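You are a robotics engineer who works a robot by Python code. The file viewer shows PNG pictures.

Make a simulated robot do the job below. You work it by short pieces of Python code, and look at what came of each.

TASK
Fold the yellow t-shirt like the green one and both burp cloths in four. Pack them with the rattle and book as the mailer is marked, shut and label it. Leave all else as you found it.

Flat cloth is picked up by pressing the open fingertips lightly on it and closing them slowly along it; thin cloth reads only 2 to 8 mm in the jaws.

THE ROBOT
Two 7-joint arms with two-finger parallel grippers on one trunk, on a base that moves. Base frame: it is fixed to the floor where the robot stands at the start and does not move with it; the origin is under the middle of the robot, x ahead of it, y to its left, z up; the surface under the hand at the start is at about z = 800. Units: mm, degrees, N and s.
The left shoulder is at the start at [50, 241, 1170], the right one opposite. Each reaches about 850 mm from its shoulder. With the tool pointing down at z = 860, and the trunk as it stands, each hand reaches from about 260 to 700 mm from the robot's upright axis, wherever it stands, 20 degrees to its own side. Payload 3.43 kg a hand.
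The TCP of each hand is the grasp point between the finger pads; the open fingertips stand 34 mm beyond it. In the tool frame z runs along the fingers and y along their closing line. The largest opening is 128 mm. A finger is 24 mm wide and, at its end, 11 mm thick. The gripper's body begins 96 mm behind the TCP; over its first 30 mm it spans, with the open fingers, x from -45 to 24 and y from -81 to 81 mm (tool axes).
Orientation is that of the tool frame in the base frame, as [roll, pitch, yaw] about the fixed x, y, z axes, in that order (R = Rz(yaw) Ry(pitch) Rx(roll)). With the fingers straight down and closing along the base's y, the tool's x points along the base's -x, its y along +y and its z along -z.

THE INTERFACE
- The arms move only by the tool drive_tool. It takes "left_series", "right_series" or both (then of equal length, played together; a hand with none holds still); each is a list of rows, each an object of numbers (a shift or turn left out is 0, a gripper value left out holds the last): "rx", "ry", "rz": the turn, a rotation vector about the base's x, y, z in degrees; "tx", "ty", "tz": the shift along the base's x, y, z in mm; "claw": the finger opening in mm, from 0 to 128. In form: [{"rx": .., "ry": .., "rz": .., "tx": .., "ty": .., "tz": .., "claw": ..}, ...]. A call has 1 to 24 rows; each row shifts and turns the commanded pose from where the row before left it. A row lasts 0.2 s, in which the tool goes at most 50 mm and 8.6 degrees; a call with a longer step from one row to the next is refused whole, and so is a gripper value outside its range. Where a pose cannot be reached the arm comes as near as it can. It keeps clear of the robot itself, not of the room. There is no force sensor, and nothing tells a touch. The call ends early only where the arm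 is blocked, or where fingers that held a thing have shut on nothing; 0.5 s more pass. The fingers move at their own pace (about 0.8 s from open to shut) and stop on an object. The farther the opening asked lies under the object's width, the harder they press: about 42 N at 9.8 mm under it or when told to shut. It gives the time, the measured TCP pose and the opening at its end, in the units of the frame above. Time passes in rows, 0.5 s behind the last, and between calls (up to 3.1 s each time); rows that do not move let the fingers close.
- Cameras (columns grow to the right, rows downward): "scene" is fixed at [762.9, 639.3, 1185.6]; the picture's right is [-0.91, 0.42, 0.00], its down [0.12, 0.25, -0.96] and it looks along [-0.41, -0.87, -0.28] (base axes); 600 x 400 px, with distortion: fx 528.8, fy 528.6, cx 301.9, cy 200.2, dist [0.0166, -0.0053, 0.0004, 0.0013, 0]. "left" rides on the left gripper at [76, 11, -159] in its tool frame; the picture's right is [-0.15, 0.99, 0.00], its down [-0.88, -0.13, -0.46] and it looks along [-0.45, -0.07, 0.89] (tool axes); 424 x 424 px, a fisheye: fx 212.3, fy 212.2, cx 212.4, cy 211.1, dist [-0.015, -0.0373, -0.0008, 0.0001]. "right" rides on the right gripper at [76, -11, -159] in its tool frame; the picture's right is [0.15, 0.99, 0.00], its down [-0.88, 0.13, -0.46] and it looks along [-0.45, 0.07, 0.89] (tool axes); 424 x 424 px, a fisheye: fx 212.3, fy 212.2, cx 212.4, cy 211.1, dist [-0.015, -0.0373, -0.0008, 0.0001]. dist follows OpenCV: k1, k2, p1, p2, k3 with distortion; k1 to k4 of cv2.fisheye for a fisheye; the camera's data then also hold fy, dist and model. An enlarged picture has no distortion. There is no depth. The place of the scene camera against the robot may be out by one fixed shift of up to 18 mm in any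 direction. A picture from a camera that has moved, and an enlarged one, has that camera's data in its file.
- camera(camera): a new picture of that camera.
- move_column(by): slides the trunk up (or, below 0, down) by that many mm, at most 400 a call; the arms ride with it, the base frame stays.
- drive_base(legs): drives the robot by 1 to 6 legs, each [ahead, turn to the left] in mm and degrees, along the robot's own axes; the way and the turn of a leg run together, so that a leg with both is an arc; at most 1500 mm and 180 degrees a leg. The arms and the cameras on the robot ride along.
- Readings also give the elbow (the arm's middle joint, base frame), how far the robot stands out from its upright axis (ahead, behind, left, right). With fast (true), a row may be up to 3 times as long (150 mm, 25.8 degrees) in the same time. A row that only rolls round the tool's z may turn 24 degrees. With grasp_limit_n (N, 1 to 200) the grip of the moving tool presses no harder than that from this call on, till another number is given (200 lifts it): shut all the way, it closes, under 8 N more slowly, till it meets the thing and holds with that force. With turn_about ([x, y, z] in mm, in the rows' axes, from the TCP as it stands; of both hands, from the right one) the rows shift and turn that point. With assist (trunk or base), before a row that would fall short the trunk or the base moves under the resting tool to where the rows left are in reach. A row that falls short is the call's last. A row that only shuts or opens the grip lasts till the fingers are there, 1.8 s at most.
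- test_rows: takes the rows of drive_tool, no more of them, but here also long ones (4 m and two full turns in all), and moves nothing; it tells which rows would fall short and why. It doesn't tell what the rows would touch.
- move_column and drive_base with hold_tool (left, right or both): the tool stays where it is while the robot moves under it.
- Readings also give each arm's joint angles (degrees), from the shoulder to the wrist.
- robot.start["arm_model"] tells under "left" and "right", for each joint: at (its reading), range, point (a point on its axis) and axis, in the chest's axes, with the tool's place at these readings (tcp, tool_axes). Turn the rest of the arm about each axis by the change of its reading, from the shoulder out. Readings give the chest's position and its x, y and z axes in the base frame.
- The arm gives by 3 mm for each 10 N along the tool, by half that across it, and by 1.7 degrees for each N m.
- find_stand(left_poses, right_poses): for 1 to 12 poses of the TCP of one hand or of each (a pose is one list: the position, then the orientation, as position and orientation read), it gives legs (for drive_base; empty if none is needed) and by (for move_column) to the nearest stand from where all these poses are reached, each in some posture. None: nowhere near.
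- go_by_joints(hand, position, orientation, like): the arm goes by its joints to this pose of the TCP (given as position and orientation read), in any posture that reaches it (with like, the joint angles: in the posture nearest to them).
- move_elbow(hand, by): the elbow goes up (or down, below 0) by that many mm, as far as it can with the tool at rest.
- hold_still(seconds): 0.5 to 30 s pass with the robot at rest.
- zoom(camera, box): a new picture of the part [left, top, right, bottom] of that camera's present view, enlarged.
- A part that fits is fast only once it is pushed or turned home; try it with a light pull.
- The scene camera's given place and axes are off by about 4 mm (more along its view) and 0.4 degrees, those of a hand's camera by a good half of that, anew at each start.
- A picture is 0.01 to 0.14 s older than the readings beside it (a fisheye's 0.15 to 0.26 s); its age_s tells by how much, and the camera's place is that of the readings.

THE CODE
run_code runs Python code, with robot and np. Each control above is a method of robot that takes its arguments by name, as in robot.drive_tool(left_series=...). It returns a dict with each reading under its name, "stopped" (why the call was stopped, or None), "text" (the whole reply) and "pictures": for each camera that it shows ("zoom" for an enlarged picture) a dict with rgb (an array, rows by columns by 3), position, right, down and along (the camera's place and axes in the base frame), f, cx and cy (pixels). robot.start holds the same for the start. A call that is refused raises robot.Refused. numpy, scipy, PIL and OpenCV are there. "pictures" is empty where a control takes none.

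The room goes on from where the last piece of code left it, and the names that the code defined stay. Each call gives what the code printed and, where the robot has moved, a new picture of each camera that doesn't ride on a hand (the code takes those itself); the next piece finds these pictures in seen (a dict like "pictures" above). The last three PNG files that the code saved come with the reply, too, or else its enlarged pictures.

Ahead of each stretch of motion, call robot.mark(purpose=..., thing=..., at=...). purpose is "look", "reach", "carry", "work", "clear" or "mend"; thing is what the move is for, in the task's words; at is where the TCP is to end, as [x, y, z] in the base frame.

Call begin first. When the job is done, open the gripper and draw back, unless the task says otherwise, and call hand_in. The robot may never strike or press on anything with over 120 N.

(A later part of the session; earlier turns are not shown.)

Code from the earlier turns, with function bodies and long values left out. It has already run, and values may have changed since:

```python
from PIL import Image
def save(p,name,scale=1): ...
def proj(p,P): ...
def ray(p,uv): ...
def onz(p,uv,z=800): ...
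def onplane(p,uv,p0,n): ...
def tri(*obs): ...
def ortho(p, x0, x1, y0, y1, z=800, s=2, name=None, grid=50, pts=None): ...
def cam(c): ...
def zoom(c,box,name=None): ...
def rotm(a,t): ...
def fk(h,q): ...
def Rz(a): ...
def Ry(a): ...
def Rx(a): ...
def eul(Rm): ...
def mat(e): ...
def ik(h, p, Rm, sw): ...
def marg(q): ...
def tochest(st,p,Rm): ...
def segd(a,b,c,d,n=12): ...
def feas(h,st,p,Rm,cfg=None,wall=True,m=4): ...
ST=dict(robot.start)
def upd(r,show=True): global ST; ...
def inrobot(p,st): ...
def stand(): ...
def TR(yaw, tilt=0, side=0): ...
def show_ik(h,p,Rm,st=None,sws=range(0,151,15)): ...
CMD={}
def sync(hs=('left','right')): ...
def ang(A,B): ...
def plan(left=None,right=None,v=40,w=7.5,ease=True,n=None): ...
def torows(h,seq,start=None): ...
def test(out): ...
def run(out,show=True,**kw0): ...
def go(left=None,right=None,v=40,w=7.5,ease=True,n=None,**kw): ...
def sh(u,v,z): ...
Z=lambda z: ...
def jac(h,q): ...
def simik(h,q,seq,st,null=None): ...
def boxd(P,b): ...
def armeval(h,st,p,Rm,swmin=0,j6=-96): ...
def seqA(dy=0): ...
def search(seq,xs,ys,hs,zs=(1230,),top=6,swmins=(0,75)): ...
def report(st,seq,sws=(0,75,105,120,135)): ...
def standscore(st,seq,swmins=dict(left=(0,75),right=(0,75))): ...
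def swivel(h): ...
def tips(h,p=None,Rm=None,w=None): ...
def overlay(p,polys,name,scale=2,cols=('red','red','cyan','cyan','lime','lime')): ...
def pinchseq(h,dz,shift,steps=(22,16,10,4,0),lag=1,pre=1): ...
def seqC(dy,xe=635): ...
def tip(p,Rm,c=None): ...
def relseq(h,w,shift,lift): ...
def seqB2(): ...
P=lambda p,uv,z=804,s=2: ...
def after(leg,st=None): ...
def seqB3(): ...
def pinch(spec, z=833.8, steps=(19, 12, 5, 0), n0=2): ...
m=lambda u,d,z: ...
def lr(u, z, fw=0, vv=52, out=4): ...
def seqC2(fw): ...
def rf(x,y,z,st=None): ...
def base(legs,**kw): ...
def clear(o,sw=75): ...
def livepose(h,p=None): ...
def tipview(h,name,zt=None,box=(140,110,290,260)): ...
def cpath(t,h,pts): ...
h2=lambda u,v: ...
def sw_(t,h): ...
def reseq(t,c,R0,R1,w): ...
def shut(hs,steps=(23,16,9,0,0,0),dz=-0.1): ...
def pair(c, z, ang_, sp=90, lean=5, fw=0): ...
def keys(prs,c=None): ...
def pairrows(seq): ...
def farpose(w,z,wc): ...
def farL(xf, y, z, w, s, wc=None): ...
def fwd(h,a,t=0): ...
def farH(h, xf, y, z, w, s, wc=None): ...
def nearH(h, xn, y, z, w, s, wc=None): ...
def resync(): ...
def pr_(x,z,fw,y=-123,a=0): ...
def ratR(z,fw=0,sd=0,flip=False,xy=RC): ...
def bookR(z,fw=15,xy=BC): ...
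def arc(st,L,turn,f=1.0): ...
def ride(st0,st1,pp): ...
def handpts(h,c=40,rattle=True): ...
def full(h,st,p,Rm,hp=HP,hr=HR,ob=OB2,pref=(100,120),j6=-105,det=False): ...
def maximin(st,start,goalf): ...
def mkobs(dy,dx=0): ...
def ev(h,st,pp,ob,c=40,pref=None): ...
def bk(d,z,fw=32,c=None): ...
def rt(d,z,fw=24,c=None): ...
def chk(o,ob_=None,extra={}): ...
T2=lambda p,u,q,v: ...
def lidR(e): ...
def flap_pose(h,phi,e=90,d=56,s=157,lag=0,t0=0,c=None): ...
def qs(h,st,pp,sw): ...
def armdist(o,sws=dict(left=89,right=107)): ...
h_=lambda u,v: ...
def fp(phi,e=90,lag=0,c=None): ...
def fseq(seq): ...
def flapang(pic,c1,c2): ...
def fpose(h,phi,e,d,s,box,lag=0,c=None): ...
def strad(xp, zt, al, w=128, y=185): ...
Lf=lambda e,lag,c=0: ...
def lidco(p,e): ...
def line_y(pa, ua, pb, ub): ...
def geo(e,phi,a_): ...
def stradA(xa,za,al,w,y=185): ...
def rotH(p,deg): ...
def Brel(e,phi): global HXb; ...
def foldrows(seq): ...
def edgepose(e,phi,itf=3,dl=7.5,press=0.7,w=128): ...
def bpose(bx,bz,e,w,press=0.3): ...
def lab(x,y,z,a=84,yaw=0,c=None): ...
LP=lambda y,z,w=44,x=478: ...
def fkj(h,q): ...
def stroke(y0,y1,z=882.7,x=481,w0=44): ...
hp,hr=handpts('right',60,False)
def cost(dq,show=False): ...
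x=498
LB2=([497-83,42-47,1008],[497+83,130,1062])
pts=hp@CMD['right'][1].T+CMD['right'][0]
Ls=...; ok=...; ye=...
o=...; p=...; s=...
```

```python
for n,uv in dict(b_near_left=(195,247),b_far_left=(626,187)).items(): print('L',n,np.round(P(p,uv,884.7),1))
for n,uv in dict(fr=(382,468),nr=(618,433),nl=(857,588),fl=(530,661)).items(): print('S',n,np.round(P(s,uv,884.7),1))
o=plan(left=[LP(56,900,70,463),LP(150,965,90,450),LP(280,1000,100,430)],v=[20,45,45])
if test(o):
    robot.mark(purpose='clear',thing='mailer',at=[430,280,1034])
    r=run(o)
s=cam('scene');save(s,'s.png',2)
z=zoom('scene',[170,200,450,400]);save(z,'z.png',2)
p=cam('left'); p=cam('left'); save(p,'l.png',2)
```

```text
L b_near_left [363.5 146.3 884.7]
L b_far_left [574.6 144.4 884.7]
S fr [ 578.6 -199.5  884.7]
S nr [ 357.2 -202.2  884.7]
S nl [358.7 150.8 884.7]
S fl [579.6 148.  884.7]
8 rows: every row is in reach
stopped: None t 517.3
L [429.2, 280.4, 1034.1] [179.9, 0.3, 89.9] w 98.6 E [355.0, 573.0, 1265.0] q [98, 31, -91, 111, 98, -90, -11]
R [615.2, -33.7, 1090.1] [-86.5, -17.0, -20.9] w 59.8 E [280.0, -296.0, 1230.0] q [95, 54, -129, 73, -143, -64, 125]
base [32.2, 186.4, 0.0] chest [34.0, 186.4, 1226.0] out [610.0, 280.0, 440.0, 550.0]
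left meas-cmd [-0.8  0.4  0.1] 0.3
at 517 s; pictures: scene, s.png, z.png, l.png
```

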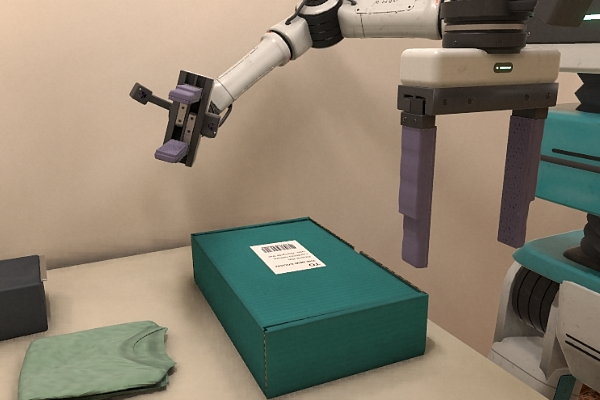

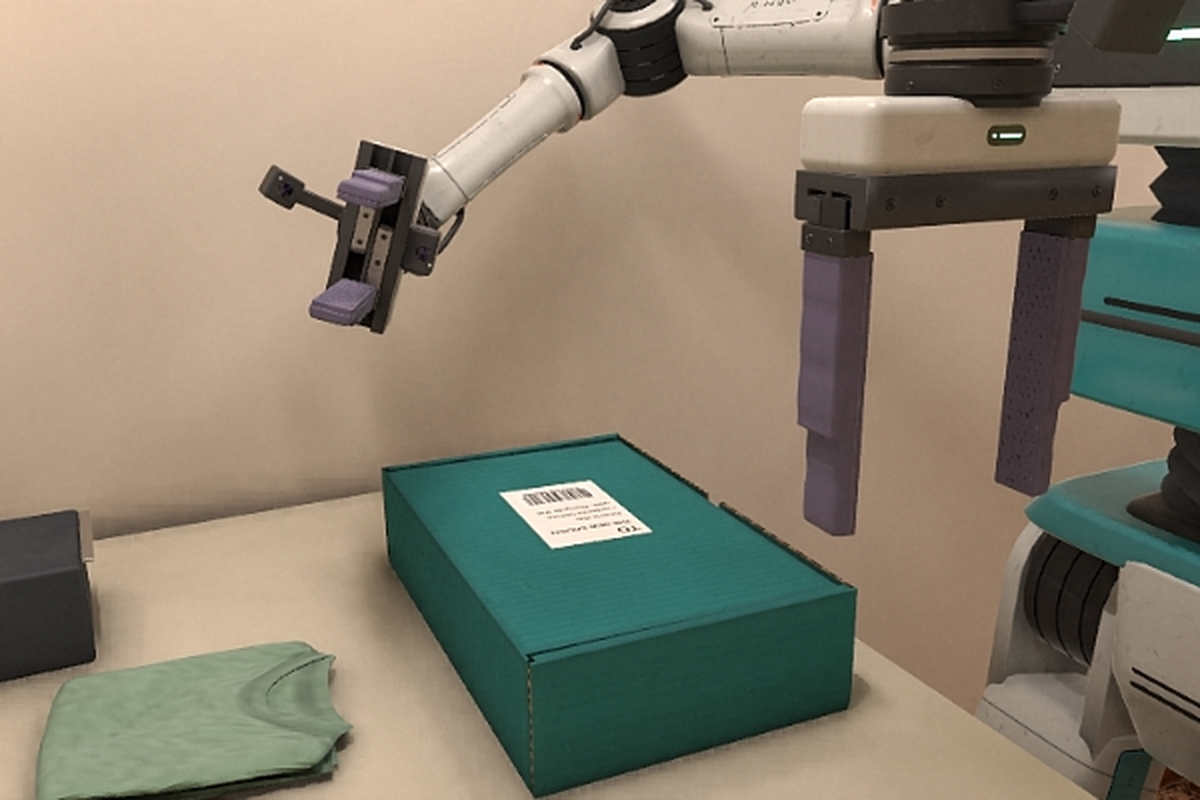

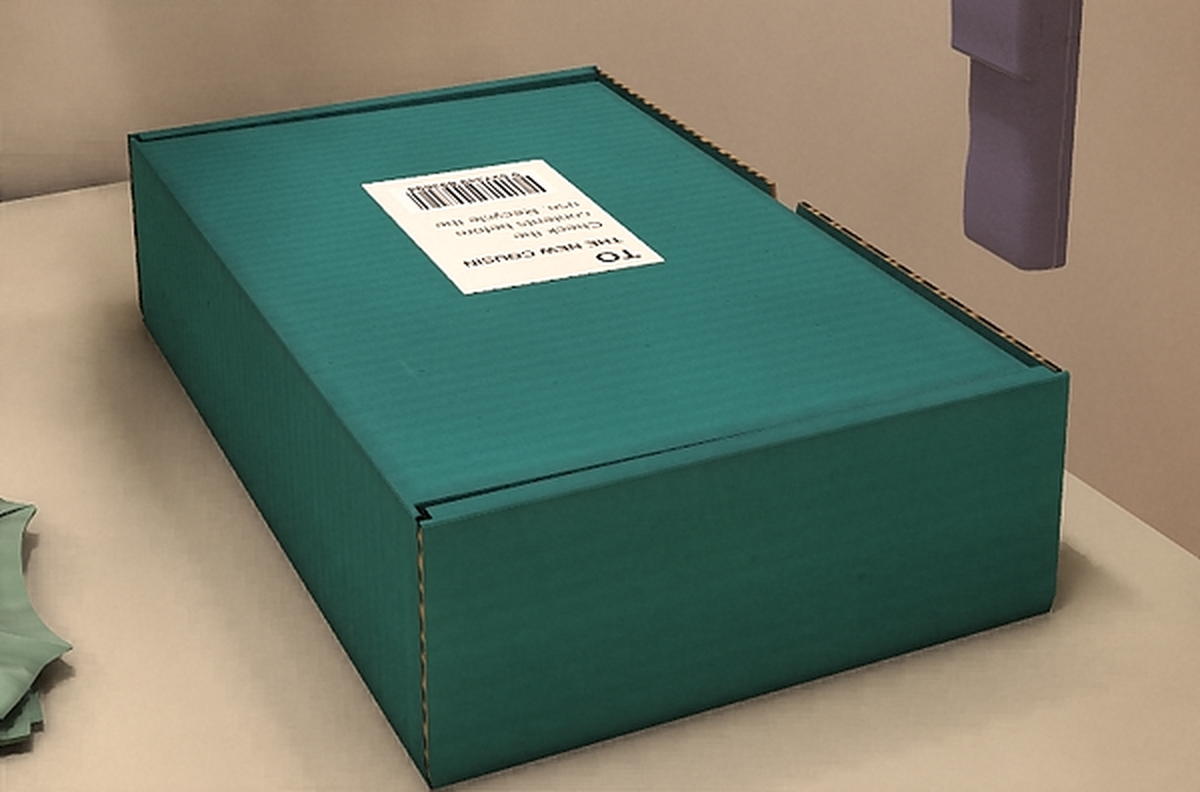

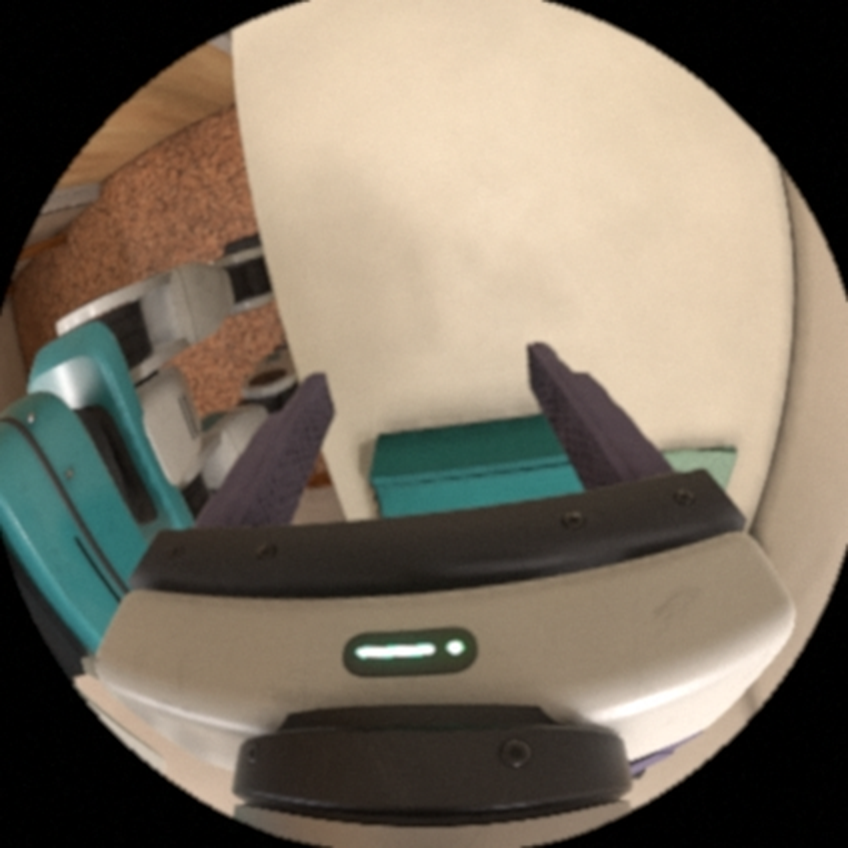

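```python
a=robot.start['pictures']['scene']['rgb'];b=cam('scene')['rgb']
Image.fromarray(np.vstack([a,b]).astype(np.uint8)).resize((900,1200),Image.LANCZOS).save('cmp.png')
p=cam('right'); p=cam('right'); save(p,'r.png',2)
```

```text
at 517 s; pictures: cmp.png, r.png
```

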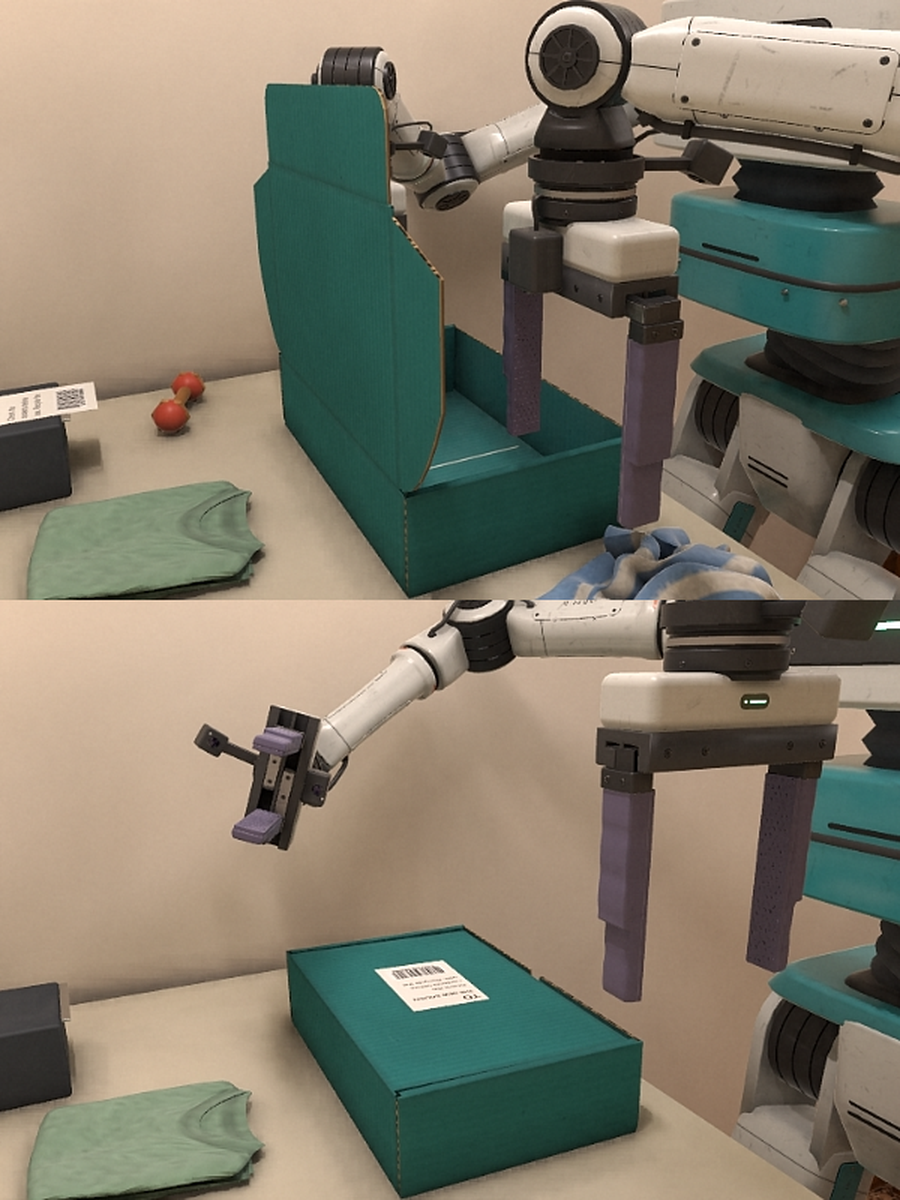

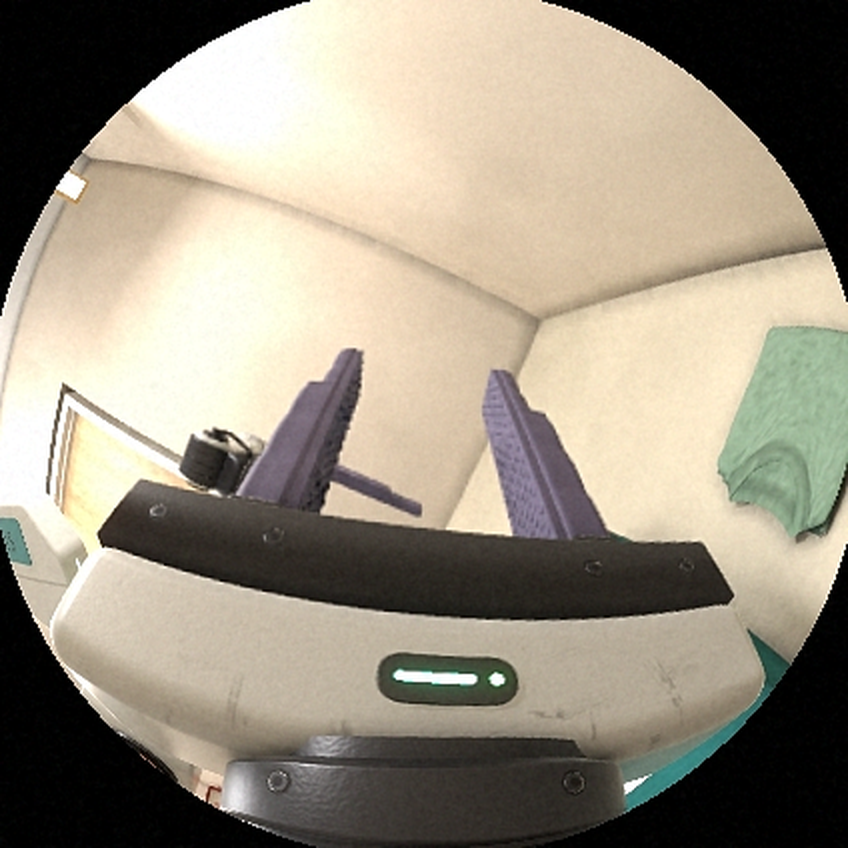

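Request:
hand_in()

```text
Handed in.
```

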